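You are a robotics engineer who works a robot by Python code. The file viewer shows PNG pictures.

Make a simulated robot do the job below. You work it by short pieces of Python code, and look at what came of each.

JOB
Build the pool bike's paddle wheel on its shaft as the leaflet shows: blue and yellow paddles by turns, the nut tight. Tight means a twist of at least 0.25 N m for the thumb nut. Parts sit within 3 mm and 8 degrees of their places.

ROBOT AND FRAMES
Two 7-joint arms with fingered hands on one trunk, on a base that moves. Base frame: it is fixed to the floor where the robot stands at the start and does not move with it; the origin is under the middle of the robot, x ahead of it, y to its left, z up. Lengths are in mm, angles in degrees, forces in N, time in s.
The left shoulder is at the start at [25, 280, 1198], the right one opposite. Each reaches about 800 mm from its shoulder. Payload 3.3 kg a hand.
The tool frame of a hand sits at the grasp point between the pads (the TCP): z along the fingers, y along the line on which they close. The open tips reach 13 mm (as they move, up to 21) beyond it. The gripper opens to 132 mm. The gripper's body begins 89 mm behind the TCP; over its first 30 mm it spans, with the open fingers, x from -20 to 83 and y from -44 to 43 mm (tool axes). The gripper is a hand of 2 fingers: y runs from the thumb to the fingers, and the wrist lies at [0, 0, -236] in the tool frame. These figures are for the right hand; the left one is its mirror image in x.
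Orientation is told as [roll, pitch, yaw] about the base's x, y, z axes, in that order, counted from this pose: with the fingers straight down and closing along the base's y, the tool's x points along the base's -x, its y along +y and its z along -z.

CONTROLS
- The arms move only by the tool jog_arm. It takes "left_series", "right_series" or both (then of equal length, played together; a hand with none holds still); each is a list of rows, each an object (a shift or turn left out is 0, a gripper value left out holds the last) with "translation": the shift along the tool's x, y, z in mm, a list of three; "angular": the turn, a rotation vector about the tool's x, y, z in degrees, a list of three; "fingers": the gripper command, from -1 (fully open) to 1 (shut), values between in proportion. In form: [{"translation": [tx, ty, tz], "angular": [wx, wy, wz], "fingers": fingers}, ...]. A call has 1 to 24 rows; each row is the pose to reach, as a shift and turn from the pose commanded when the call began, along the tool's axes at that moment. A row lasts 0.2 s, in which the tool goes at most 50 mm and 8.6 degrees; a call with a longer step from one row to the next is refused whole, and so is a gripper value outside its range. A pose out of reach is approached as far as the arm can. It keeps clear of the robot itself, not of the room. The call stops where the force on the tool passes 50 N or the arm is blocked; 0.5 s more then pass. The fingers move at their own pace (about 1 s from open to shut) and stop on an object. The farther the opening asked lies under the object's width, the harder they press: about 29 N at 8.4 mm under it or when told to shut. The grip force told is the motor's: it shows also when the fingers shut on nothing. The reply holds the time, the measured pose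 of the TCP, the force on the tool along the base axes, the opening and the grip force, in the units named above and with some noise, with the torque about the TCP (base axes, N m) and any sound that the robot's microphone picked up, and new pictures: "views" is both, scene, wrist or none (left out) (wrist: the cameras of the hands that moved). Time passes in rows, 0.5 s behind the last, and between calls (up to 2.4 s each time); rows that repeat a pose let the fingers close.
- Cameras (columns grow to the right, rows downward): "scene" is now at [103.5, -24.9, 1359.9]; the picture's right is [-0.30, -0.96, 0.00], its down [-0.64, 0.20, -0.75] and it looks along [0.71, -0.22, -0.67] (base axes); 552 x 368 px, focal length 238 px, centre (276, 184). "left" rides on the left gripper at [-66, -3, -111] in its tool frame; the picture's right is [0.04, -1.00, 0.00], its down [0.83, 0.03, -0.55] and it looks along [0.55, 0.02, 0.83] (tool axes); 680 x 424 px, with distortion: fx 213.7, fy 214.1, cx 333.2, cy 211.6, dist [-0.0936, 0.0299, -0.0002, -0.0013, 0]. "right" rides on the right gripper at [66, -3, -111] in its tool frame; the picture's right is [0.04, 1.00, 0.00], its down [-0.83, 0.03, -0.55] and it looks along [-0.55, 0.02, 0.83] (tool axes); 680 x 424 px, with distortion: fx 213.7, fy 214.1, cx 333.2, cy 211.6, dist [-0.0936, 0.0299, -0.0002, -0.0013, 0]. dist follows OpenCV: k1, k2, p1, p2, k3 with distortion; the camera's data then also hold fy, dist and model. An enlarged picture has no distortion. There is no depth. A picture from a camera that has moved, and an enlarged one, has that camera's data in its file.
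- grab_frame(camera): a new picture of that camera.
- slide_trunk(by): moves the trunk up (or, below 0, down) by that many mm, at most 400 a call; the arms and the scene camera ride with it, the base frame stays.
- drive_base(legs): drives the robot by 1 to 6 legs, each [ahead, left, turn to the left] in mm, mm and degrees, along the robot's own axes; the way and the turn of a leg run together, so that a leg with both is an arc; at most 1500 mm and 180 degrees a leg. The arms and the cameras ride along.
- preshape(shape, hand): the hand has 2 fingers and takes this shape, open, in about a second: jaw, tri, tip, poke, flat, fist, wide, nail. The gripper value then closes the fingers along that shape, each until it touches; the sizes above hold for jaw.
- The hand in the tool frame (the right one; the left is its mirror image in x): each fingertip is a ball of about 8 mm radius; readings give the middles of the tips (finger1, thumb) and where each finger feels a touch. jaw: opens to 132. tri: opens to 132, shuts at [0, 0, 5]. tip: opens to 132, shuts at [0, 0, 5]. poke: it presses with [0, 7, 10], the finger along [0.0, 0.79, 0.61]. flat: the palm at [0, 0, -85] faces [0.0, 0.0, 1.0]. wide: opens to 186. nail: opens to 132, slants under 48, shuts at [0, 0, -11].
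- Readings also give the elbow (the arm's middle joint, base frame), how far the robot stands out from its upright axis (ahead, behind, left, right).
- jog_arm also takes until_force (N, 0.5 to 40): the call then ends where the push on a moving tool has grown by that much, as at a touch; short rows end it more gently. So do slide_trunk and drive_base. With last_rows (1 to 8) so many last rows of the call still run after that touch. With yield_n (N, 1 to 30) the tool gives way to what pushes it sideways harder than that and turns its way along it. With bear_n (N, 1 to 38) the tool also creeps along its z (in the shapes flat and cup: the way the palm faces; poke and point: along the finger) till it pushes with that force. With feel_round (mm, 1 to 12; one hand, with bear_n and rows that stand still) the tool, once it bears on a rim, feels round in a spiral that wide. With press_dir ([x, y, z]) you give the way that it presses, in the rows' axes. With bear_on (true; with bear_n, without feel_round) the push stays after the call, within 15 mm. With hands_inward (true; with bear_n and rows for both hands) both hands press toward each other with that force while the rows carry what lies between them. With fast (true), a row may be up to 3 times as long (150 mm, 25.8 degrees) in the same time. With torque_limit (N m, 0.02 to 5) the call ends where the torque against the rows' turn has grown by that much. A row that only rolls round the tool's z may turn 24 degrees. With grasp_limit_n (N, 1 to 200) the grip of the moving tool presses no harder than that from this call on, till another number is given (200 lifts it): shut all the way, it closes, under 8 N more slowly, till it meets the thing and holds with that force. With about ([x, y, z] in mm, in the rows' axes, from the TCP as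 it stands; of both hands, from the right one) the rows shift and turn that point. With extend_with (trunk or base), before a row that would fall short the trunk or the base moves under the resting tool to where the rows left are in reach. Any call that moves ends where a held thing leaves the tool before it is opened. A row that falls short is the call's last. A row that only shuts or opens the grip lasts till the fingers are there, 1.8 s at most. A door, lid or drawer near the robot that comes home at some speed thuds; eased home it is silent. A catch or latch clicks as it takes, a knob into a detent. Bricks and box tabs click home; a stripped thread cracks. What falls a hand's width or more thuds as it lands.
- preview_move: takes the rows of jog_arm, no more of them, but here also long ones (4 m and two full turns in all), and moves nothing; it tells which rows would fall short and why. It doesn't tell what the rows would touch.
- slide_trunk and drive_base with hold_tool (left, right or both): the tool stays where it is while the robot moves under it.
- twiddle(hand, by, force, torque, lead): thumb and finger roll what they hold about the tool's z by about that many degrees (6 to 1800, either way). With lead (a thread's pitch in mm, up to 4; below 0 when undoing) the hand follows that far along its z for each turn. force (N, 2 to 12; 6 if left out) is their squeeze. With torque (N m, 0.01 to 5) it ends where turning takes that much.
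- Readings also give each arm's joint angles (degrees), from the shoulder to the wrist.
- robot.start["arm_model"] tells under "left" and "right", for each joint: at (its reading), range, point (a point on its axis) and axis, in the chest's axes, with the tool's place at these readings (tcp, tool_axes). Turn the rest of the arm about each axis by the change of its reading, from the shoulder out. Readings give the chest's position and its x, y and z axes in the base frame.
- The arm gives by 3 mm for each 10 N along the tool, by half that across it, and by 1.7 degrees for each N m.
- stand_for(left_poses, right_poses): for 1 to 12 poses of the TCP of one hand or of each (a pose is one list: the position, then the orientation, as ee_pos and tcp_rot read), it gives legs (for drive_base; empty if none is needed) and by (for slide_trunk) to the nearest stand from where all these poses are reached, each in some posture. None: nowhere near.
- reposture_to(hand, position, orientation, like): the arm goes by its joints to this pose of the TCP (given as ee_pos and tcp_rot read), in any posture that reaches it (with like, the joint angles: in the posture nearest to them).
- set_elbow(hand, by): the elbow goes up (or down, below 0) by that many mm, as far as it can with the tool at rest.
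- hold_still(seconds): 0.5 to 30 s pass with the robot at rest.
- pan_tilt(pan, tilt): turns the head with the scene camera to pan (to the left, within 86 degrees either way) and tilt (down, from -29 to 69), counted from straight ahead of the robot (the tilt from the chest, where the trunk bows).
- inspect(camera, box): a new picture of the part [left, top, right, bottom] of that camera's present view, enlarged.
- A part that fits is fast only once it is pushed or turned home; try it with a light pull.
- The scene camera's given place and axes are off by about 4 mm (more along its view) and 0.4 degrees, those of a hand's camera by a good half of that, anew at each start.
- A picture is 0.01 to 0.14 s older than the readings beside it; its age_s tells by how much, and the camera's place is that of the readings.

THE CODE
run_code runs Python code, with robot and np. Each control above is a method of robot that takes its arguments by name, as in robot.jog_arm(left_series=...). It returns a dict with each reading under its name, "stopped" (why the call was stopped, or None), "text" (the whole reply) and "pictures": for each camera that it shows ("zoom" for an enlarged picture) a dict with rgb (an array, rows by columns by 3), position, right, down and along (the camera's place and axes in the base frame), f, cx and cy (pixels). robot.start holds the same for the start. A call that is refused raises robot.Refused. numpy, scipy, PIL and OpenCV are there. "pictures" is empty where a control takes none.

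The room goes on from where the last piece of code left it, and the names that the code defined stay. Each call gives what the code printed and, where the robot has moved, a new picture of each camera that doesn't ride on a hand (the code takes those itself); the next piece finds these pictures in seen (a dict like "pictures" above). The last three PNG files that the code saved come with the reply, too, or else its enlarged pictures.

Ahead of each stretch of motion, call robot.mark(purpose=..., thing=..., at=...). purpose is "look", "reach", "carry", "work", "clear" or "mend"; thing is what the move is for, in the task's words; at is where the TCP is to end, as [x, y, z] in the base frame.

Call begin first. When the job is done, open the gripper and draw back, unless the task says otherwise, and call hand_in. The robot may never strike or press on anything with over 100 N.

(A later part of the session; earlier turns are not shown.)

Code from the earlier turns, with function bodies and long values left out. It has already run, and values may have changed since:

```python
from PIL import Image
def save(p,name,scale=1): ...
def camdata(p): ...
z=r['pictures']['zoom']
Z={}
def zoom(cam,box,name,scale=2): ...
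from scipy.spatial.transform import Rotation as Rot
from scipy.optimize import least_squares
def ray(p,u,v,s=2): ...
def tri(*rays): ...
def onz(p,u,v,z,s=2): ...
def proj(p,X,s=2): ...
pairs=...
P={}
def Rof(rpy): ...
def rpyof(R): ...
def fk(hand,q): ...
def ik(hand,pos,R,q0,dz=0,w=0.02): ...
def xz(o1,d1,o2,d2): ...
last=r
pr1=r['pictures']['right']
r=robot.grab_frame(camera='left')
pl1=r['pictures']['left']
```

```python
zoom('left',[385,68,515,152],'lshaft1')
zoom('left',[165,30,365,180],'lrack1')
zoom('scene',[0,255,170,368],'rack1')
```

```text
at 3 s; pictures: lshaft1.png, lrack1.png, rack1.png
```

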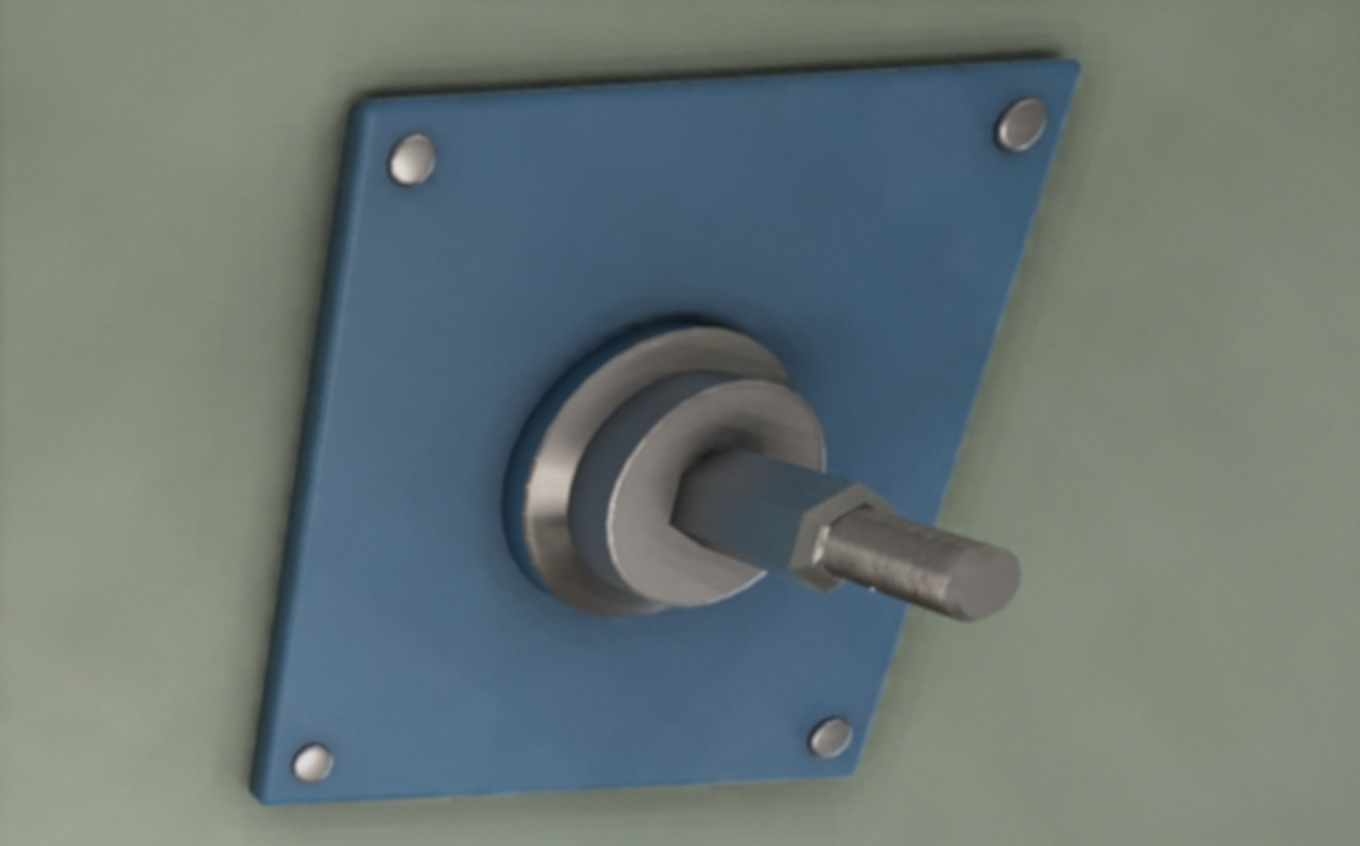

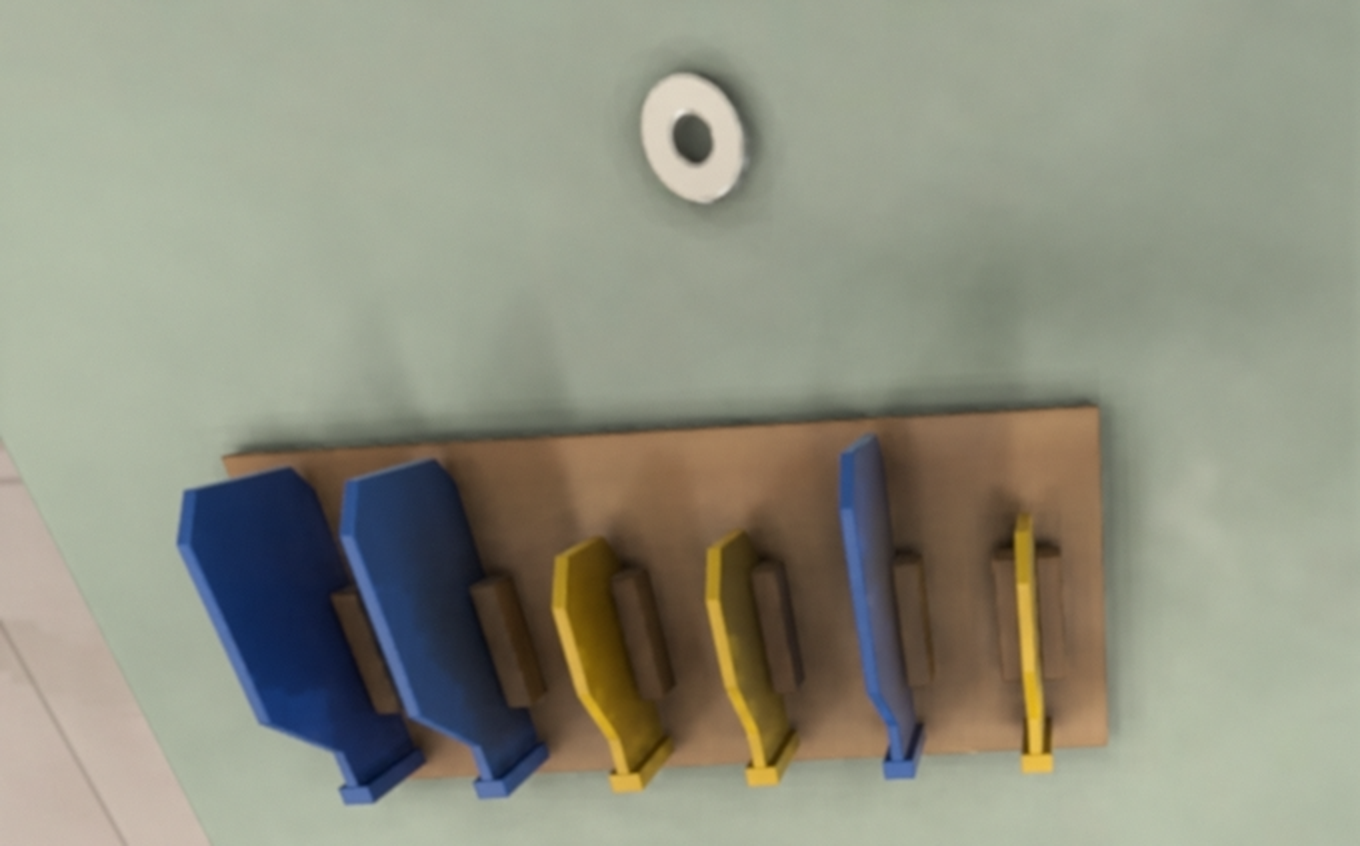

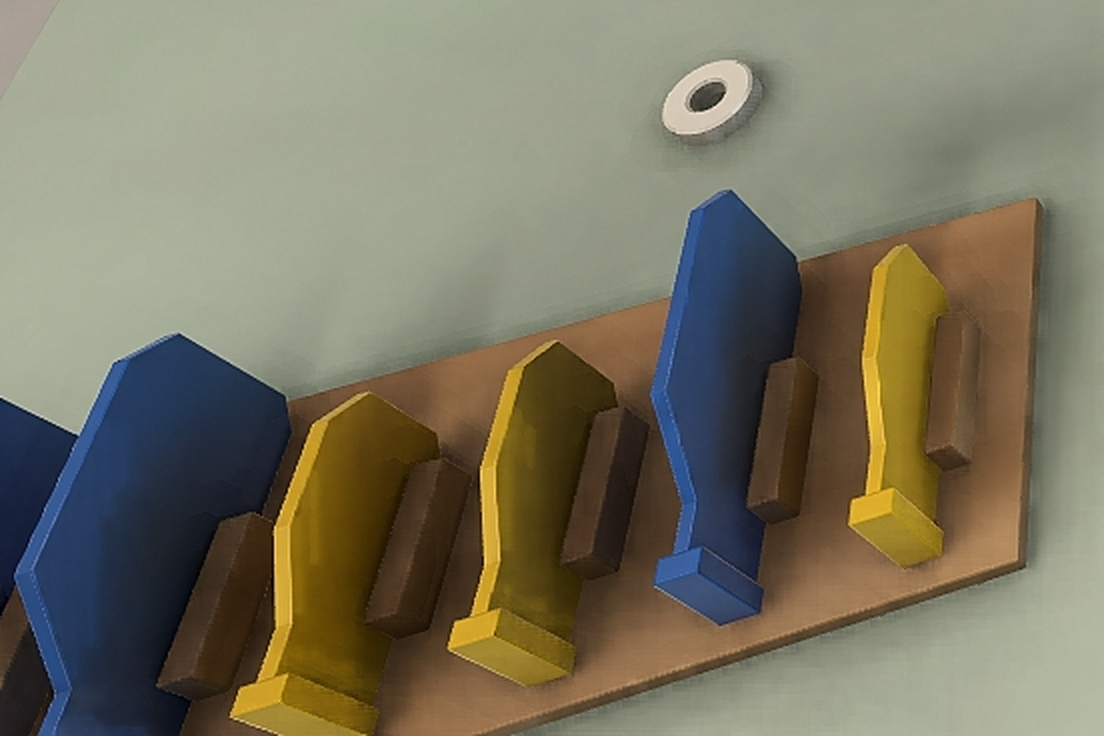

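```python
Z['hub0']=z
VIEW={}  # name -> (camera, shot id, stand id)
OBS=[]
def addobs(view,cam,shot,stand,d,s=2):
    VIEW[view]=(cam,shot,stand)
    global OBS
    OBS=[o for o in OBS if not(o[0]==view and o[1] in d)]
    for k,uv in d.items(): OBS.append((view,k,uv[0]*2/s,uv[1]*2/s))
addobs('shaft','scene','s0',0,{k:v[0] for k,v in pairs.items() if k!='flange'})
addobs('rshaft','right','r0',0,{k:v[1] for k,v in pairs.items() if k!='flange'})
addobs('shaft1','scene','s1',1,dict(BL=(260,214),BR=(691,101),FL=(329,655),FR=(818,505),tip=(486,82),collar=(517,288)))
addobs('rshaft1','right','r1',1,dict(FR=(406,149),FL=(996,171),BR=(324,748),BL=(848,766),tip=(828,617),collar=(685,509)))
addobs('lshaft1','left','l1',1,dict(BL=(413,159),BR=(1022,124),FL=(314,763),FR=(832,737),tip=(985,582),collar=(717,493)))
addobs('hub0','scene','s0',0,dict(hub=(555,299)))
addobs('hub1','scene','s1',1,dict(hub=(580.5,277)))
addobs('rhub1','right','r1',1,dict(hub=(644,493)))
addobs('rack2','scene','s0',0,dict(h6=(771,507),h5=(532,508),h4=(294,510),h3=(56,511),rBR=(1012,334),rFR=(925,686)))
addobs('rrack','right','r0',0,dict(h6=(584,285),h5=(745,331),wash=(513,692),rBR=(285,436),rFR=(466,133)))
addobs('lrack1','left','l1',1,dict(h6=(1038,763),h5=(900,769),h4=(764,776),h3=(627,782),h2=(493,789),h1=(358,796),wash=(692,138),rBR=(1096,409),rFR=(1106,745)))
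addobs('rack1','scene','s1',1,dict(h6=(870,507),h5=(677,568),h4=(474,630),h3=(260,695),wash=(708,97),rBR=(1035,200),rFR=(1019,562)))
CAL={c:np.zeros(6) for c in ['scene','left','right']}; SHOT={}; STAND={}
def camR(p): 
    M=np.array([p['right'],p['down'],p['along']],float).T; U,_,Vt=np.linalg.svd(M); return U@Vt
def corr(p,cam,cal=None,shot=None,stand=None):
    c=(CAL if cal is None else cal)[cam]; R=camR(p); t=np.array(p['position'],float)+R@c[:3]
    R=R@Rot.from_rotvec(np.radians(c[3:])).as_matrix()
    if shot is not None:
        t=t+shot[:3]; R=Rot.from_rotvec(np.radians(shot[3:])).as_matrix()@R
    if stand is not None:
        Rz=Rot.from_euler('z',stand[2],degrees=True).as_matrix(); c0=np.array([300,-41,0.]); t=Rz@(t-c0)+c0+[stand[0],stand[1],0]; R=Rz@R
    q=dict(p); q.update(position=t,right=R[:,0],down=R[:,1],along=R[:,2]); return q
def bundle(refstand=1,sp=0.3,sr=0.05,extra=None,verbose=True):
    global CAL,SHOT,STAND,P
    names=sorted({o[1] for o in OBS if sum(1 for q in OBS if q[1]==o[1])>1}); shots=sorted({v[1] for v in VIEW.values()}); stands=sorted({v[2] for v in VIEW.values()}-{refstand})
    cams=['scene','left','right']
    X0=[tri(*[ray(Z[o[0]],o[2],o[3]) for o in OBS if o[1]==n])[0] for n in names]
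    x0=np.r_[np.ravel(X0),np.zeros(18+6*len(shots)+3*len(stands))]
    byv={v:[o for o in OBS if o[0]==v and o[1] in names] for v in VIEW}
    def un(x):
        i=3*len(names); pts=dict(zip(names,x[:i].reshape(-1,3))); cal=dict(zip(cams,x[i:i+18].reshape(3,6))); i+=18
        sh=dict(zip(shots,x[i:i+6*len(shots)].reshape(-1,6))); i+=6*len(shots); st=dict(zip(stands,x[i:].reshape(-1,3))); return pts,cal,sh,st
    def f(x,det=False):
        pts,cal,sh,st=un(x); res=[]; dd={}
        for v,(c,s,t) in VIEW.items():
            if not byv[v]: continue
            q=corr(Z[v],c,cal,sh[s],st.get(t)); uv=proj(q,[pts[o[1]] for o in byv[v]]); e=uv-np.array([o[2:] for o in byv[v]]); dd[v]=e
            res.append(e.ravel()/max(1.5,Z[v]['f']/900))
        if det: return dd
        for c in cams:
            k=1 if c=='scene' else 0.55
            res.append(cal[c]/(k*np.array([3,3,5,.3,.3,.3])))
        for s in shots: res.append(sh[s]/np.array([sp]*3+[sr]*3))
        for t in stands: res.append(st[t]/np.array([3,3,.3]))
        # plate screws level, shaft upright and central
        zs=np.array([pts[k][2] for k in ['FL','FR','BL','BR']]); res.append((zs-zs.mean())/0.1)
        cen=np.mean([pts[k] for k in ['FL','FR','BL','BR']],0); res.append((pts['tip']-cen)[:2]/0.1); res.append((pts['collar']-cen)[:2]/0.2)
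        if extra: res.append(extra(pts,cal))
        return np.concatenate(res)
    s=least_squares(f,x0,loss='soft_l1',f_scale=2); P,CAL,SHOT,STAND=un(s.x)
    cov=np.linalg.inv(s.jac.T@s.jac); sd=un(np.sqrt(np.diag(cov)))
    if verbose:
        print('cost',s.cost,len(s.fun)-len(s.x))
        for n in names: print(n,P[n],sd[0][n])
        for c in cams: print(c,CAL[c],sd[1][c])
        print(STAND); print({k:np.round(v,2).tolist() for k,v in SHOT.items()})
        print({v:round(float(np.abs(e).max()),1) for v,e in f(s.x,True).items()})
bundle()
def C(v): c,s,t=VIEW[v]; return corr(Z[v],c,None,SHOT.get(s),STAND.get(t))
```

```text
cost 17.147310880796486 82
BL [ 715.47 -156.66  861.34] [1.51 1.28 2.87]
BR [ 686.96 -254.48  861.33] [1.48 1.35 2.87]
FL [ 617.63 -128.41  861.31] [1.44 1.3  2.87]
FR [ 589.28 -226.15  861.31] [1.45 1.29 2.87]
collar [ 652.32 -191.46  889.5 ] [1.44 1.27 2.73]
h3 [682.03 161.7  897.18] [1.61 2.3  2.79]
h4 [668.88 117.59 897.38] [1.57 2.08 2.77]
h5 [656.22  73.59 897.48] [1.53 1.89 2.75]
h6 [643.3   29.45 897.73] [1.5  1.71 2.73]
hub [ 623.86 -511.38  894.69] [1.62 2.38 2.98]
rBR [731.91 -21.44 857.33] [1.61 1.56 2.97]
rFR [627.34   8.17 856.83] [1.52 1.65 2.95]
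tip [ 652.35 -191.4   964.82] [1.42 1.25 2.36]
wash [831.95  64.7  858.17] [1.96 1.95 3.16]
scene [-2.47 -4.31  0.33  0.02  0.03 -0.34] [1.51 1.79 2.04 0.1  0.12 0.11]
left [ 0.1  -0.57  1.67  0.16 -0.03 -0.  ] [1.49 1.46 1.67 0.11 0.12 0.12]
right [-0.24 -0.98 -1.93  0.2   0.13  0.08] [1.39 1.43 1.71 0.09 0.1  0.11]
{0: array([-0.73, -0.86,  0.03])}
{'l1': [0.0, -0.0, -0.03, -0.0, -0.01, -0.0], 'r0': [0.09, -0.02, -0.01, -0.01, -0.02, -0.01], 'r1': [-0.12, 0.05, 0.01, 0.03, 0.03, 0.01], 's0': [-0.1, 0.01, 0.05, -0.01, 0.01, 0.0], 's1': [0.12, -0.04, -0.03, 0.0, -0.01, 0.0]}
{'shaft': 1.2, 'rshaft': 0.8, 'shaft1': 1.6, 'rshaft1': 1.1, 'lshaft1': 1.9, 'hub0': 0.9, 'hub1': 0.6, 'rhub1': 0.1, 'rack2': 1.8, 'rrack': 1.7, 'lrack1': 2.7, 'rack1': 1.6}
at 3 s; pictures: none, as the robot has not moved
```

```python
c=C('rhub1'); H=P['hub']
def polar(X,c0): d=X-c0; return np.hypot(d[0],d[1]),np.degrees(np.arctan2(d[1],d[0]))
hx=[onz(c,*uv,H[2]) for uv in [(615,411),(699,442),(728,524),(672,576),(589,544),(560,463)]]
print('hex',np.array([polar(x,np.mean(hx,0)) for x in hx]))
c0=np.mean(hx,0)
sl=[[(615,339),(726,380),(738,316),(709,304),(720,234),(671,216),(659,286),(627,275)],[(765,421),(801,526),(865,515),(856,486),(926,476),(910,430),(840,440),(829,411)]]
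for s_ in sl:
    X=np.array([onz(c,*uv,H[2]) for uv in s_])-c0; m=X.mean(0); a=np.arctan2(m[1],m[0]); print('slot angle',np.degrees(a)); print((Rot.from_euler('z',-a).apply(X))[:,:2].T)
print('shaft hex foot',[polar(onz(C('rshaft1'),*uv,P['collar'][2]),P['tip']) for uv in [(695,461),(650,486),(642,531)]],[polar(onz(C('shaft1'),*uv,P['collar'][2]),P['tip']) for uv in [(486,311),(523,319),(552,294)]])
print('hex top',tri(ray(C('shaft1'),511,217),ray(C('rshaft1'),765,509)))
print('tip dia',np.linalg.norm(onz(C('shaft'),496,120,958)-onz(C('shaft'),545,120,958)))
print('collar dia',np.linalg.norm(onz(C('shaft'),434,378,889.5)-onz(C('shaft'),604,378,889.5)))
# paddles: outline in their own plane
hs=np.array([P[k] for k in ['h6','h5','h4','h3']]); dl=(hs[-1]-hs[0])/3; print('pitch',dl,np.linalg.norm(dl),np.degrees(np.arctan2(dl[1],dl[0]))-90)
Lr=dl*[1,1,0]; Lr/=np.linalg.norm(Lr); Ar=np.array([Lr[1],-Lr[0],0])
def onplane(p,u,v,X0,n,s=2):
    o,d=ray(p,u,v,s); return o+d*((X0-o)@n)/(d@n)
def loc(X,X0): return np.array([(X-X0)@Ar,(X-X0)@Lr,X[2]-X0[2]])
print('blue',np.array([loc(onplane(C('rrack'),*uv,P['h5']-2*Lr,Lr),P['h5']) for uv in [(731,339),(708,372),(703,497),(599,635),(565,630),(517,510),(521,469),(676,251)]]))
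print('yellow',np.array([loc(onplane(C('rrack'),*uv,P['h6']-2*Lr,Lr),P['h6']) for uv in [(569,293),(547,327),(524,416),(475,488),(441,489),(412,418),(414,390),(519,207)]]))
print('head top',np.array([loc(onz(C('rack1'),*uv,P['h5'][2]),P['h5']) for uv in [(659,561),(700,546),(694,574),(654,588)]]))
print('head top',np.array([loc(onz(C('rack2'),*uv,P['h6'][2]),P['h6']) for uv in [(746,496),(799,496),(796,518),(741,518)]]))
print('head foot',np.array([loc(onplane(C('rack2'),*uv,P['h6']-2.5*Ar,Ar),P['h6']) for uv in [(781,655),(830,655)]]))
print('rack block',np.array([loc(tri(ray(C('rack2'),*a),ray(C('rrack'),*b))[0],P['h6']) for a,b in [((867,526),(486,274)),((899,398),(413,387))]]))
```

```text
hex [[   8.47  173.46]
 [   8.49  114.06]
 [   8.5    54.23]
 [   8.58   -6.99]
 [   8.46  -66.57]
 [   8.43 -126.17]]
slot angle 143.69011001906895
[[14.56 14.63 21.41 21.51 28.72 28.65 21.42 21.31]
 [ 5.47 -5.54 -5.44 -2.55 -2.28  2.5   2.36  5.48]]
slot angle 83.96112044382271
[[14.64 14.66 21.48 21.54 28.89 28.77 21.47 21.33]
 [ 5.34 -5.48 -5.32 -2.33 -2.36  2.37  2.41  5.38]]
shaft hex foot [(np.float64(7.819547965067495), np.float64(163.01517396268576)), (np.float64(7.635343370327601), np.float64(-134.0671883709715)), (np.float64(7.6079336327864455), np.float64(-76.50636197015044))] [(np.float64(8.001059957106387), np.float64(99.75786957790476)), (np.float64(7.561518008694953), np.float64(162.43811866214708)), (np.float64(7.827248305926138), np.float64(-135.42193976724553))]
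hex top (array([ 644.4 , -189.52,  929.86]), [0.08, 0.08])
tip dia 9.706628293567471
collar dia 35.98020561769996
pitch [12.91 44.09 -0.18] 45.936453193069866 -16.320879279511786
blue [[  3.52  -2.     0.22]
 [ 14.56  -2.     0.61]
 [ 33.66  -2.    26.6 ]
 [ 84.46  -2.    27.02]
 [ 95.34  -2.    15.63]
 [ 95.76  -2.   -29.78]
 [ 88.32  -2.   -38.9 ]
 [  5.47  -2.   -38.01]]
yellow [[  3.31  -2.     0.17]
 [ 14.41  -2.     0.52]
 [ 33.3   -2.    13.36]
 [ 58.7   -2.    13.55]
 [ 70.8   -2.     1.84]
 [ 72.22  -2.   -27.15]
 [ 67.71  -2.   -33.71]
 [  6.31  -2.   -39.08]]
head top [[ 2.79  4.77  0.  ]
 [ 3.41 -4.65  0.  ]
 [-3.11 -4.47  0.  ]
 [-3.51  4.65  0.  ]]
head top [[ 3.03  5.17  0.  ]
 [ 2.99 -5.14  0.  ]
 [-3.28 -5.89  0.  ]
 [-3.24  4.72  0.  ]]
head foot [[ -2.5    4.74 -38.44]
 [ -2.5   -5.07 -38.49]]
rack block [[ 17.38 -11.31 -21.14]
 [ 59.7   -9.26 -23.98]]
at 3 s; pictures: none, as the robot has not moved
```

```python
from scipy.spatial.transform import Slerp
ST={}
def upd(r):
    for k,v in r.items():
        if k not in('pictures','text'): ST[k]=v
    return r
upd(last)
def pose(h): return np.array(ST[h+'_ee_pos'],float),Rof(ST[h+'_tcp_rot'])
def gw(w): return float(np.clip(1-2*w/132,-1,1))
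def brief(r,h):
    print('t',r['clock'],'pos',r[h+'_ee_pos'],'rot',r[h+'_tcp_rot'],'F',r[h+'_wrist_force'],'T',r[h+'_torque'],'w',r[h+'_grip_width'],'gf',r[h+'_grasp_force'],'stopped',r['stopped'])
    print('  q',r[h+'_joint angles'],'tips',r[h+'_fingertips'])
    known=('clock','left_','right_','trunk','robot x','stands','chest','head')
    for ln in r['text'].split('\n'):
        if not ln.startswith(known) or 'touch' in ln or 'mean' in ln: print('  |',ln)
def torows(h,poses,grips=None):
    p0,R0_=pose(h); rows=[]
    for i,(p,R) in enumerate(poses):
        row={'translation':[float(v) for v in R0_.T@(np.array(p)-p0)],'angular':[float(v) for v in np.degrees(Rot.from_matrix(R0_.T@R).as_rotvec())]}
        if grips is not None and grips[i] is not None: row['fingers']=float(grips[i])
        rows.append(row)
    return rows
def path(h,wps,yaw=None,rp=(0,0),vmax=40,wmax=8.2,n=None,blend=30,ys=(0,1),dyaw=None,ease=2.0):
    """smooth path from the present pose through waypoints; yaw (or dyaw) is reached over the share ys of the way"""
    p0,Rc=pose(h); r0=rpyof(Rc); pts=[p0]+[np.array(w,float) for w in wps]
    dense=[pts[0]]
    for i in range(1,len(pts)-1):
        a,b,c=pts[i-1],pts[i],pts[i+1]; d1=min(blend,np.linalg.norm(b-a)/2); d2=min(blend,np.linalg.norm(c-b)/2)
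        s=b+(a-b)/np.linalg.norm(a-b)*d1; e=b+(c-b)/np.linalg.norm(c-b)*d2
        for t in np.linspace(0,1,12): dense.append((1-t)**2*s+2*t*(1-t)*b+t*t*e)
    dense.append(pts[-1]); dense=np.array(dense); sl=np.r_[0,np.cumsum(np.linalg.norm(np.diff(dense,axis=0),axis=1)+1e-9)]
    if dyaw is None: dyaw=0 if yaw is None else (yaw-r0[2]+180)%360-180
    def prof(N):
        v=np.minimum(1,np.minimum(np.arange(N)+.6,N-np.arange(N)-.4)/ease); return np.cumsum(v)/v.sum()
    N=n or 1
    while True:
        u=prof(N); s=u*sl[-1]; f=np.clip((u-ys[0])/(ys[1]-ys[0]),0,1)
        if n or (np.diff(np.r_[0,s]).max()<=vmax and np.abs(np.diff(np.r_[0,f*dyaw])).max()<=wmax): break
        N+=1
    out=[]
    for si,fi,ui in zip(s,f,u):
        p=np.array([np.interp(si,sl,dense[:,k]) for k in range(3)])
        out.append((p,Rof([r0[0]+(rp[0]-r0[0])*ui,r0[1]+(rp[1]-r0[1])*ui,r0[2]+dyaw*fi])))
    return out
def jog(h,poses,grips=None,show=True,**kw):
    r=upd(robot.jog_arm(**{h+'_series':torows(h,poses,grips)},**kw))
    if show: brief(r,h)
    return r
def prev(h,poses):
    r=robot.preview_move(**{h+'_series':torows(h,poses)}); print(r['text'][:900]); return r
SH=np.array([652.3,-191.4]); TH=-16.15
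prev('right',[([623.9,-511.4,960],Rof([0,0,-6.2])),([623.9,-511.4,885],Rof([0,0,-6.2])),([623.9,-511.4,1020],Rof([0,0,-6.2])),([*SH,1020],Rof([0,0,TH])),([*SH,925],Rof([0,0,TH]))]);
print(onz(C('shaft1'),0,0,850), onz(corr(seen['scene'],'scene'),350,198,850,1))
```

```text
every row is in reach
right fingertips at the last pose, as now bent (base frame): [[672.0, -120.0, 920.0], [631.0, -262.0, 920.0]]
[ 815.04 -127.82  850.  ] [ 697.42 -572.    850.  ]
at 3 s; pictures: scene
```

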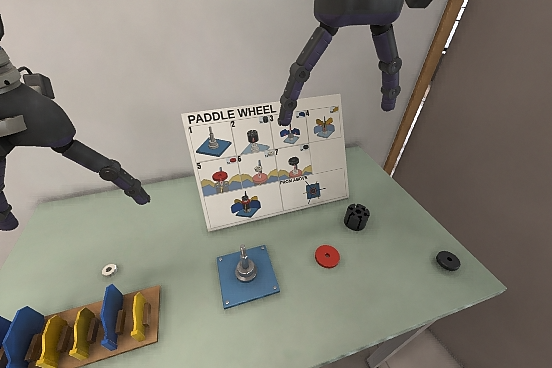

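```python
zoom('right',[280,95,340,133],'rcap1'); zoom('right',[143,38,203,76],'rnut1'); zoom('scene',[300,238,354,274],'cap1'); zoom('scene',[421,243,475,279],'nut1')
import os
for n in ['rcap1','rnut1','cap1','nut1']: os.remove(n+'.png')
robot.mark(purpose='reach',thing='hub',at=[623.9,-511.4,885])
ps=path('right',[[623.9,-511.4,1010],[623.9,-511.4,935]],yaw=-6.2,blend=70)
r=jog('right',ps,[gw(84)]*len(ps),views='wrist'); save(r['pictures']['right'],'r2.png',1.5)
def box_at(p,X,hw,asp=None):
    u,v=proj(p,X,1)[0]; H,W=p['rgb'].shape[:2]; hh=hw*H/W if asp is None else hw*asp
    return [max(0,u-hw),max(0,v-hh),min(W,u+hw),min(H,v+hh)]
zoom('right',box_at(r['pictures']['right'],P['hub'],75),'rhub2')
```

```text
t 6.2 pos [624.3, -513.0, 934.3] rot [0.0, 0.2, -6.2] F [0.1, 0.2, 0.5] T [0.03, -0.01, -0.01] w 83.6 gf 0.1 stopped None
  q [118.6, 35.8, -130.3, 86.1, -67.9, 23.2, 36.7] tips [[0.3, 49.8, 5.6], [-0.3, -49.9, 5.0]]
  | right joints allow a turn about the tool's z of: [140.0, -210.0]
at 6 s; pictures: scene, r2.png, rhub2.png
```

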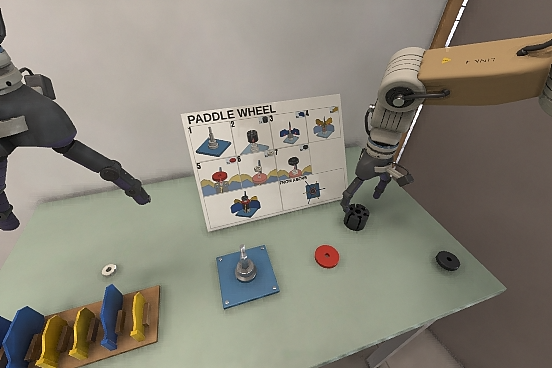

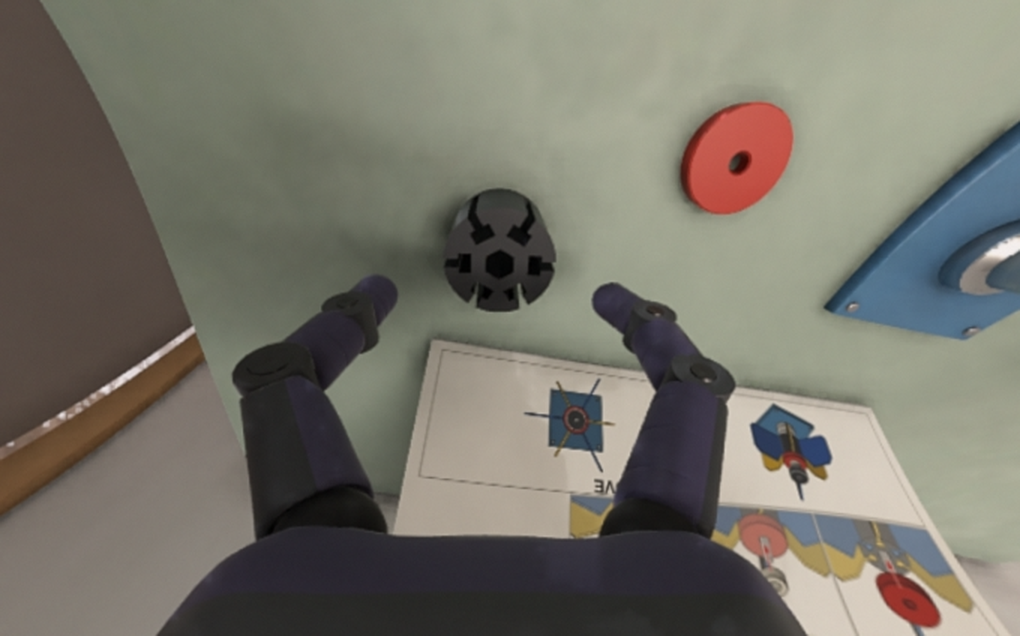

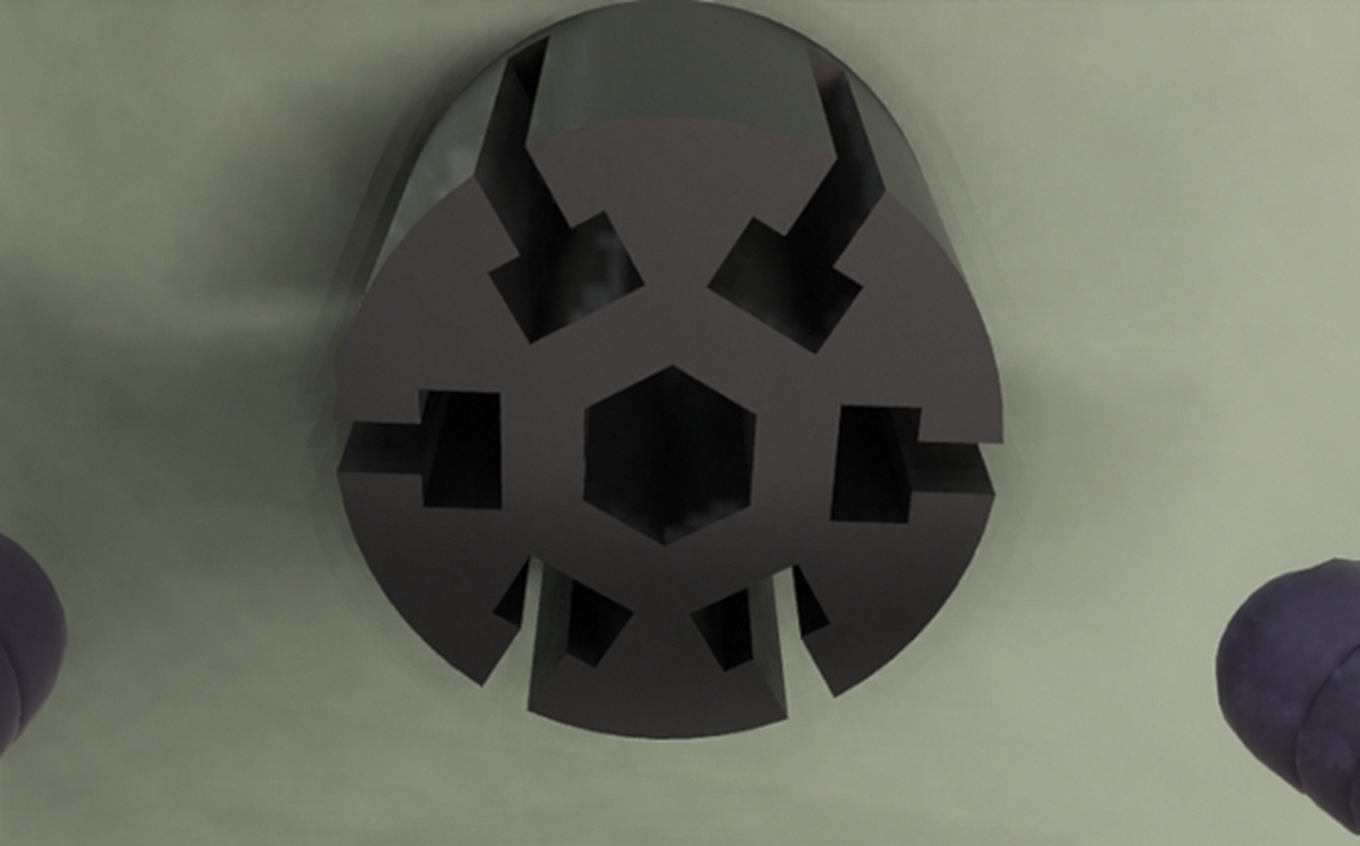

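```python
pr2=r['pictures']['right']
zoom('right',[440,60,560,150],'rcap2'); zoom('right',[545,170,675,240],'rplate2')
ims=[np.asarray(Image.fromarray(Z[n]['rgb']).resize((680,int(680*Z[n]['rgb'].shape[0]/Z[n]['rgb'].shape[1])))) for n in ['rcap1','rnut1','cap1','nut1']]
def sheet(names,out):
    im=Image.new('RGB',(1360,2*424))
    for i,n in enumerate(names): im.paste(Image.fromarray(Z[n]['rgb']),((i%2)*680,(i//2)*424))
    im.save(out)
sheet(['rcap1','rnut1','cap1','nut1'],'sheet.png')
```

```text
at 6 s; pictures: rcap2.png, rplate2.png, sheet.png
```

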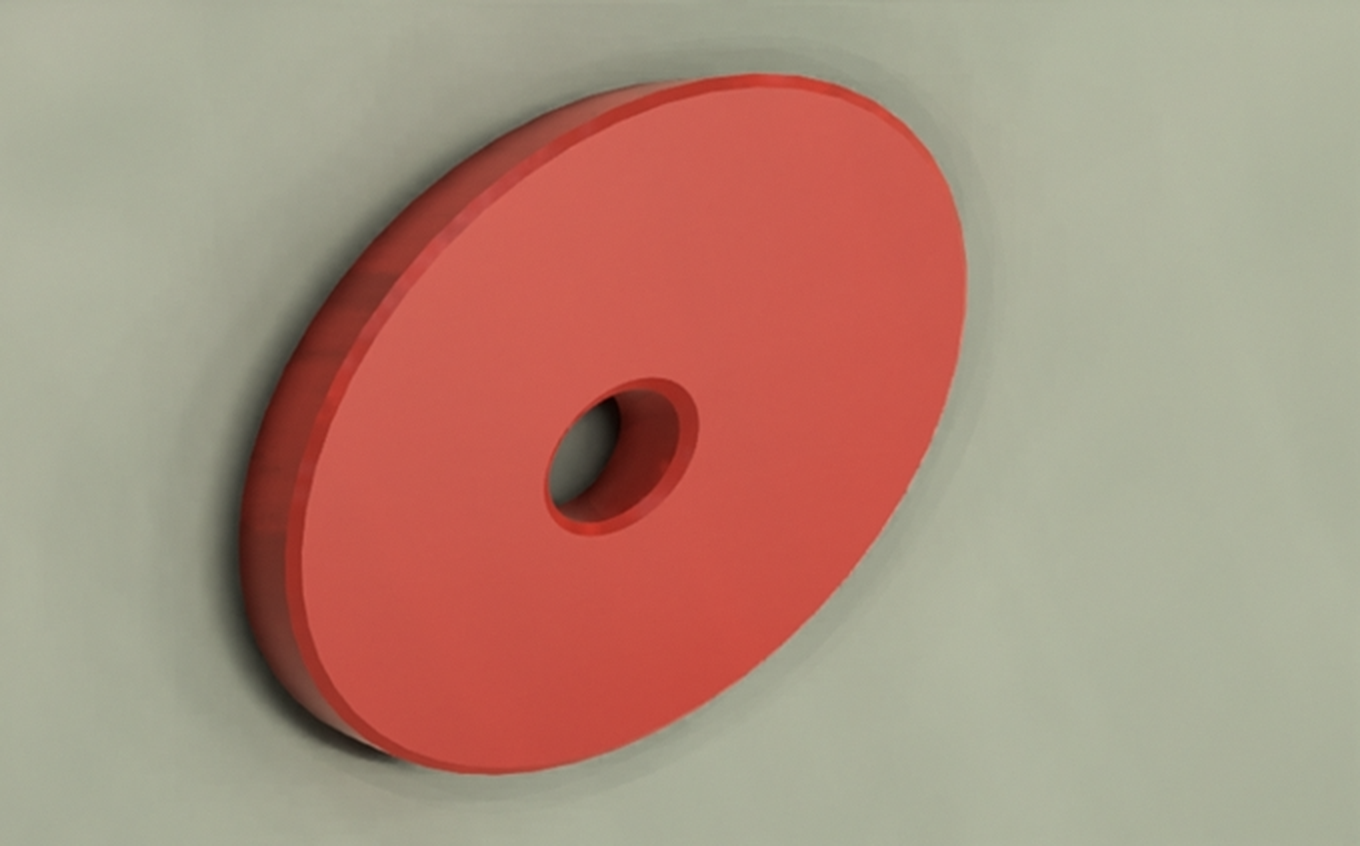

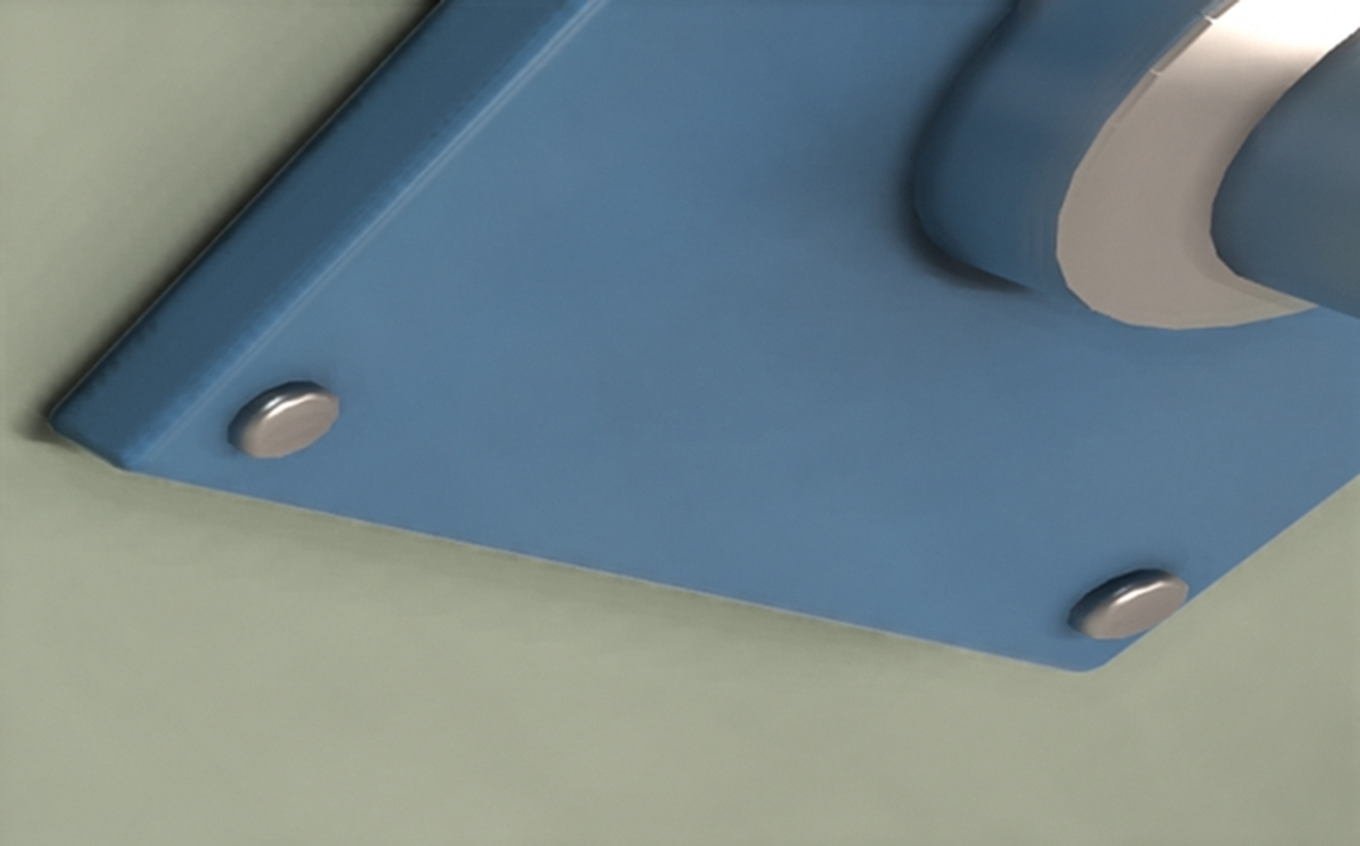

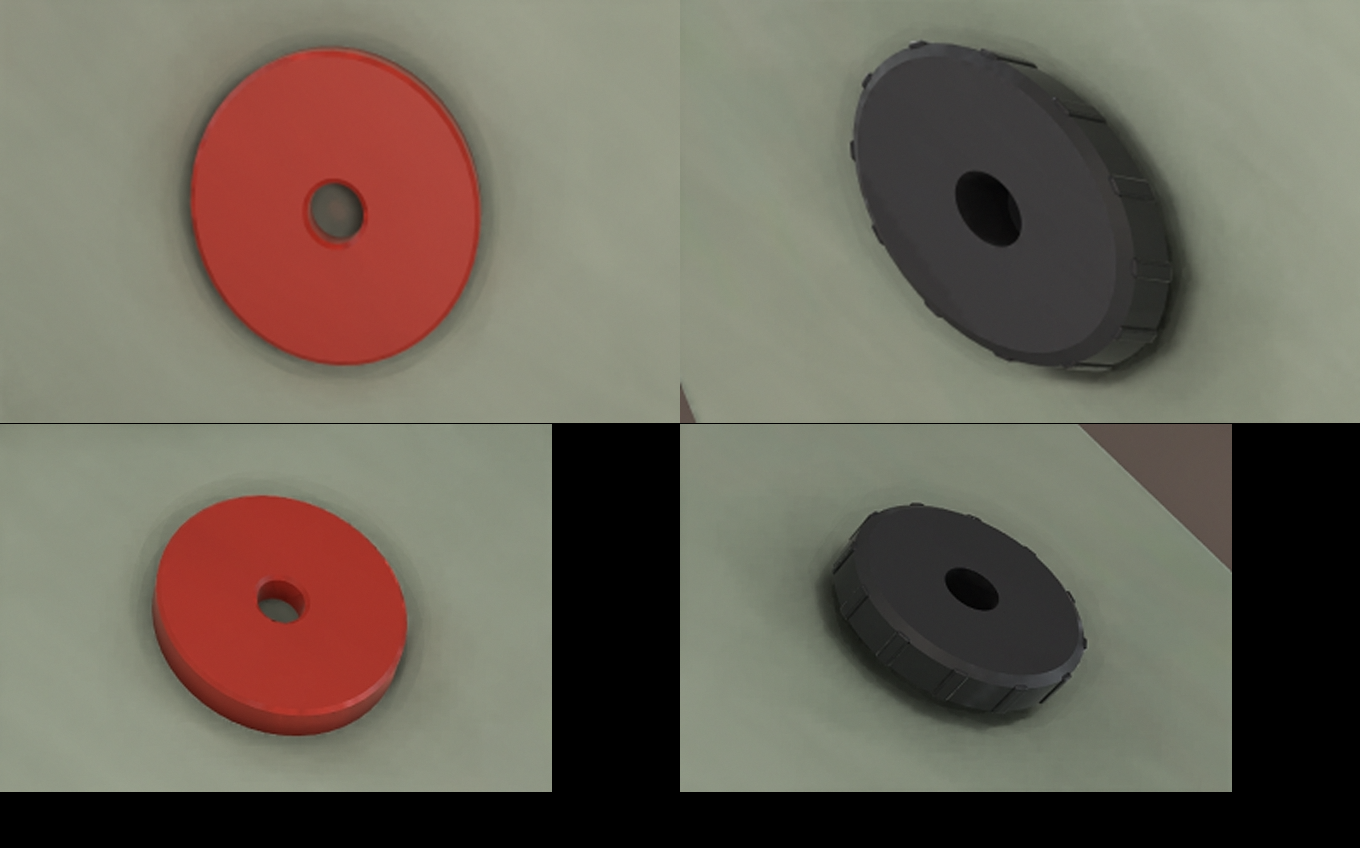

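```python
addobs('rhub2','right','r2',1,dict(hub=(668.5,459)))
addobs('rcap2','right','r2',1,dict(cap=(622.5,457)))
addobs('rplate2','right','r2',1,dict(BR=(291,426),BL=(1136,610)))
addobs('rcap1','right','r1',1,dict(cap=(335.5,213.5)),1)
addobs('rnut1','right','r1',1,dict(nut=(988.5-680,208.5)),1)
addobs('cap1','scene','s1',1,dict(cap=(283,599.5-424)),1)
addobs('nut1','scene','s1',1,dict(nut=(972-680,589-424)),1)
addobs('cap','scene','s0',0,dict(cap=(551,346)))
addobs('nut','scene','s0',0,dict(nut=(604,337)))
addobs('rcap','right','r0',0,dict(cap=(665,463)))
bundle()
c=C('rhub2')
hx=[onz(c,*uv,P['hub'][2]) for uv in [(672,364),(757,414),(750,505),(665,546),(583,499),(584,409)]]
print(np.mean(hx,0),np.array([polar(x,np.mean(hx,0)) for x in hx]))
print(onz(c,338,471,P['hub'][2]),onz(c,995,494,P['hub'][2]),np.linalg.norm(onz(c,338,471,P['hub'][2])-onz(c,995,494,P['hub'][2])))
```

```text
cost 20.560205395853778 98
BL [ 716.2  -156.5   860.73] [1.36 1.18 1.73]
BR [ 687.78 -254.49  860.73] [1.34 1.18 1.72]
FL [ 618.14 -128.25  860.71] [1.38 1.19 1.73]
FR [ 589.81 -226.17  860.71] [1.37 1.19 1.73]
cap [ 586.16 -374.3   859.08] [1.37 1.2  1.72]
collar [ 652.95 -191.38  888.94] [1.35 1.18 1.73]
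h3 [682.45 162.38 896.68] [1.56 1.42 1.89]
h4 [669.32 118.19 896.87] [1.52 1.36 1.86]
h5 [656.65  74.12 896.93] [1.5  1.3  1.83]
h6 [643.74  29.9  897.17] [1.47 1.27 1.81]
hub [ 624.48 -511.77  894.21] [1.4  1.24 1.85]
nut [ 418.96 -595.94  871.11] [1.55 1.49 1.96]
rBR [732.57 -21.01 856.74] [1.46 1.25 1.87]
rFR [627.79   8.57 856.19] [1.49 1.27 1.87]
tip [ 652.97 -191.32  964.37] [1.34 1.17 1.67]
wash [832.72  65.36 857.61] [1.54 1.38 2.07]
scene [-2.58 -4.23  0.1   0.04  0.01 -0.35] [1.45 1.68 1.65 0.09 0.1  0.1 ]
left [-0.47 -0.83  1.37  0.18 -0.02 -0.04] [1.22 1.41 1.63 0.11 0.11 0.11]
right [-0.12 -0.95 -2.02  0.17  0.15  0.01] [1.2  1.4  1.64 0.08 0.08 0.1 ]
{0: array([-1.02, -1.03,  0.02])}
{'l1': [0.02, 0.01, -0.03, -0.0, -0.02, 0.0], 'r0': [0.12, -0.04, -0.01, -0.02, -0.02, -0.01], 'r1': [-0.04, -0.01, 0.05, 0.04, 0.01, -0.04], 'r2': [-0.12, 0.07, -0.03, 0.0, 0.01, 0.06], 's0': [-0.13, 0.03, 0.05, -0.01, 0.02, 0.0], 's1': [0.15, -0.06, -0.02, -0.0, -0.02, 0.0]}
{'shaft': 1.1, 'rshaft': 0.9, 'shaft1': 1.5, 'rshaft1': 1.2, 'lshaft1': 1.9, 'hub0': 1.2, 'hub1': 0.6, 'rhub1': 0.4, 'rack2': 1.9, 'rrack': 1.7, 'lrack1': 2.7, 'rack1': 1.7, 'rhub2': 0.2, 'rcap2': 0.4, 'rplate2': 1.0, 'rcap1': 2.4, 'rnut1': 0.1, 'cap1': 1.2, 'nut1': 0.4, 'cap': 0.6, 'nut': 0.4, 'rcap': 1.2}
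[ 624.31 -511.76  894.21] [[   8.52  174.28]
 [   8.58  114.14]
 [   8.5    54.  ]
 [   8.55   -5.84]
 [   8.49  -66.12]
 [   8.51 -125.57]]
[ 623.66 -540.6   894.21] [ 629.69 -483.34  894.21] 57.577920815421116
at 6 s; pictures: none, as the robot has not moved
```

```python
ps=path('right',[[624.4,-511.8,886]],yaw=-5.9,vmax=18)
r=jog('right',ps,[gw(72)]*len(ps))
ps=[(np.array([624.4,-511.8,886]),Rof([0,0,-5.9]))]*2
r=jog('right',ps,[gw(72),1],grasp_limit_n=20,views='wrist'); save(r['pictures']['right'],'r3.png',1.5)
zoom('right',box_at(r['pictures']['right'],P['hub'],110),'rhub3')
```

```text
t 7.5 pos [625.1, -510.3, 887.3] rot [-0.1, -0.1, -5.8] F [-0.3, 1.0, -0.3] T [0.03, 0.02, 0.0] w 71.8 gf 0.1 stopped None
  q [110.2, 36.8, -126.9, 85.1, -65.8, 16.7, 36.1] tips [[-0.1, 43.8, 5.5], [0.6, -44.7, 5.3]]
  | right joints allow a turn about the tool's z of: [140.0, -210.0]
t 9.2 pos [623.3, -510.8, 883.8] rot [-0.1, -0.1, -5.8] F [0.2, -0.1, 0.0] T [-0.01, 0.03, 0.01] w 47.1 gf 20.0 stopped None
  q [110.0, 37.1, -126.9, 85.3, -65.6, 16.3, 36.0] tips [[0.2, 29.8, 4.0], [0.4, -30.8, 2.6]]
  | right_touch: [[0.2, 25.7, 3.7], [0.0, -30.6, 0.6]]
  | right joints allow a turn about the tool's z of: [140.0, -210.0]
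at 9 s; pictures: scene, r3.png, rhub3.png
```

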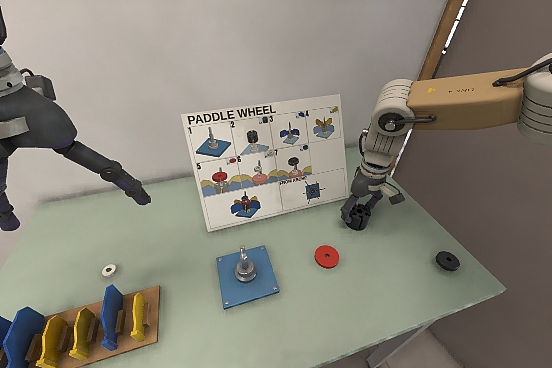

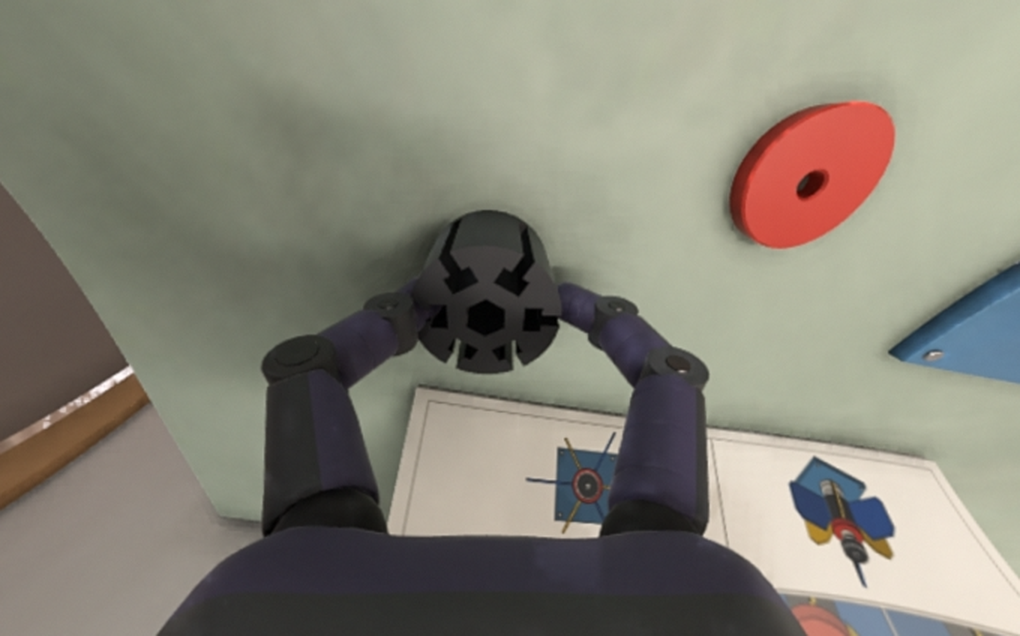

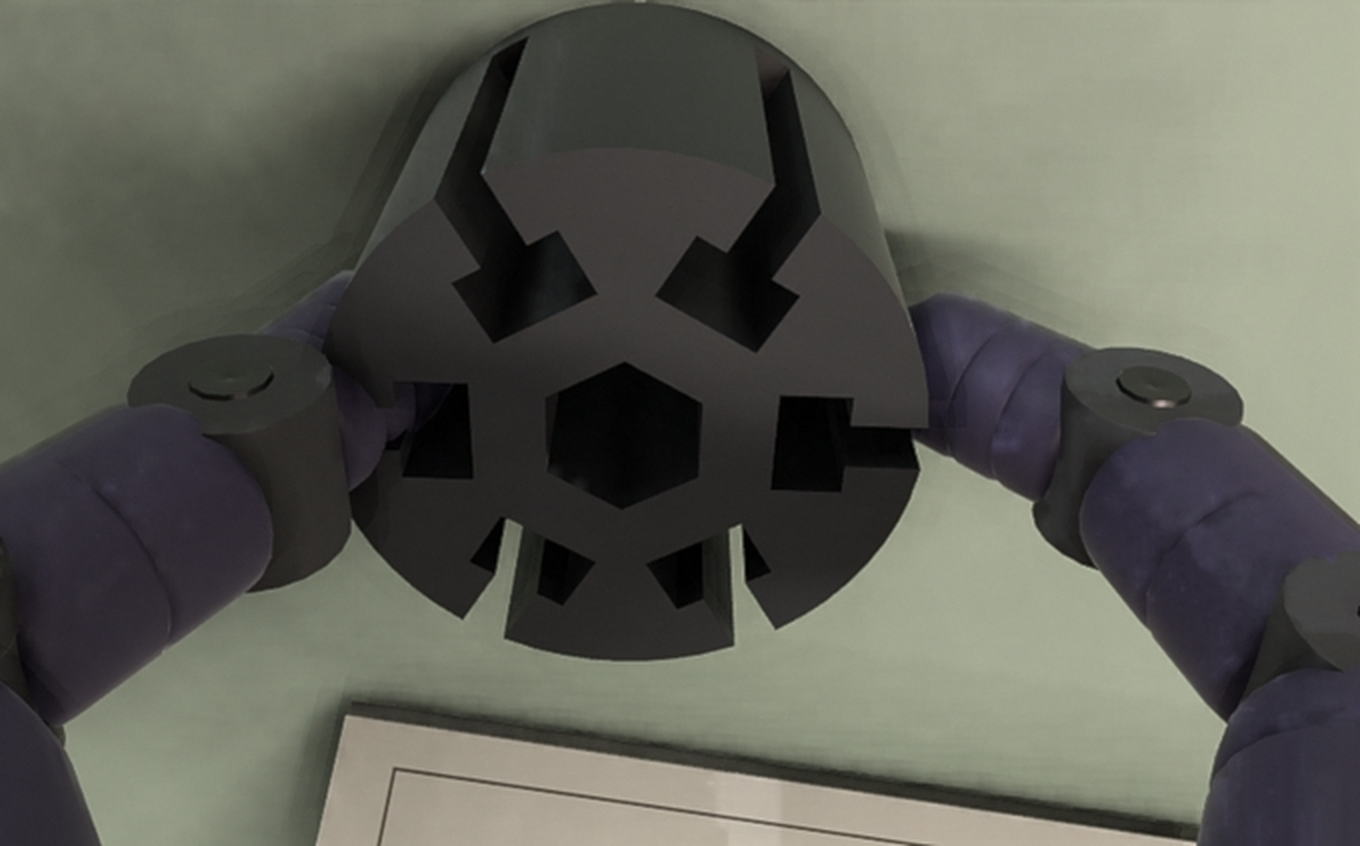

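```python
pr3=r['pictures']['right']; r3=r
def camtool(p,h,rr):
    R=Rof(rr[h+'_tcp_rot']); return R.T@(np.array(p['position'])-np.array(rr[h+'_ee_pos']))
print(camtool(pr3,'right',r3), camtool(pr1,'right',last), camtool(pl1,'left',last), pr2['position'], pr3['position'])
zoom('right',box_at(pr3,P['hub'],110),'rhub3b'); print(Z['rhub3b']['position'])
zoom('right',[480,60,600,170],'rcap3')
zoom('scene',[330,195,384,231],'hub3')
print(proj(corr(Z['rcap3'],'right'),P['cap']))
```

```text
[  65.49   -3.65 -112.71] [  65.96   -2.2  -110.62] [ -65.23   -2.34 -109.9 ] [ 558.9 -507.9 1045. ] [ 557.6 -507.6  996.4]
[ 557.6 -507.6  996.4]
[[704.44 476.13]]
at 9 s; pictures: rhub3b.png, rcap3.png, hub3.png
```

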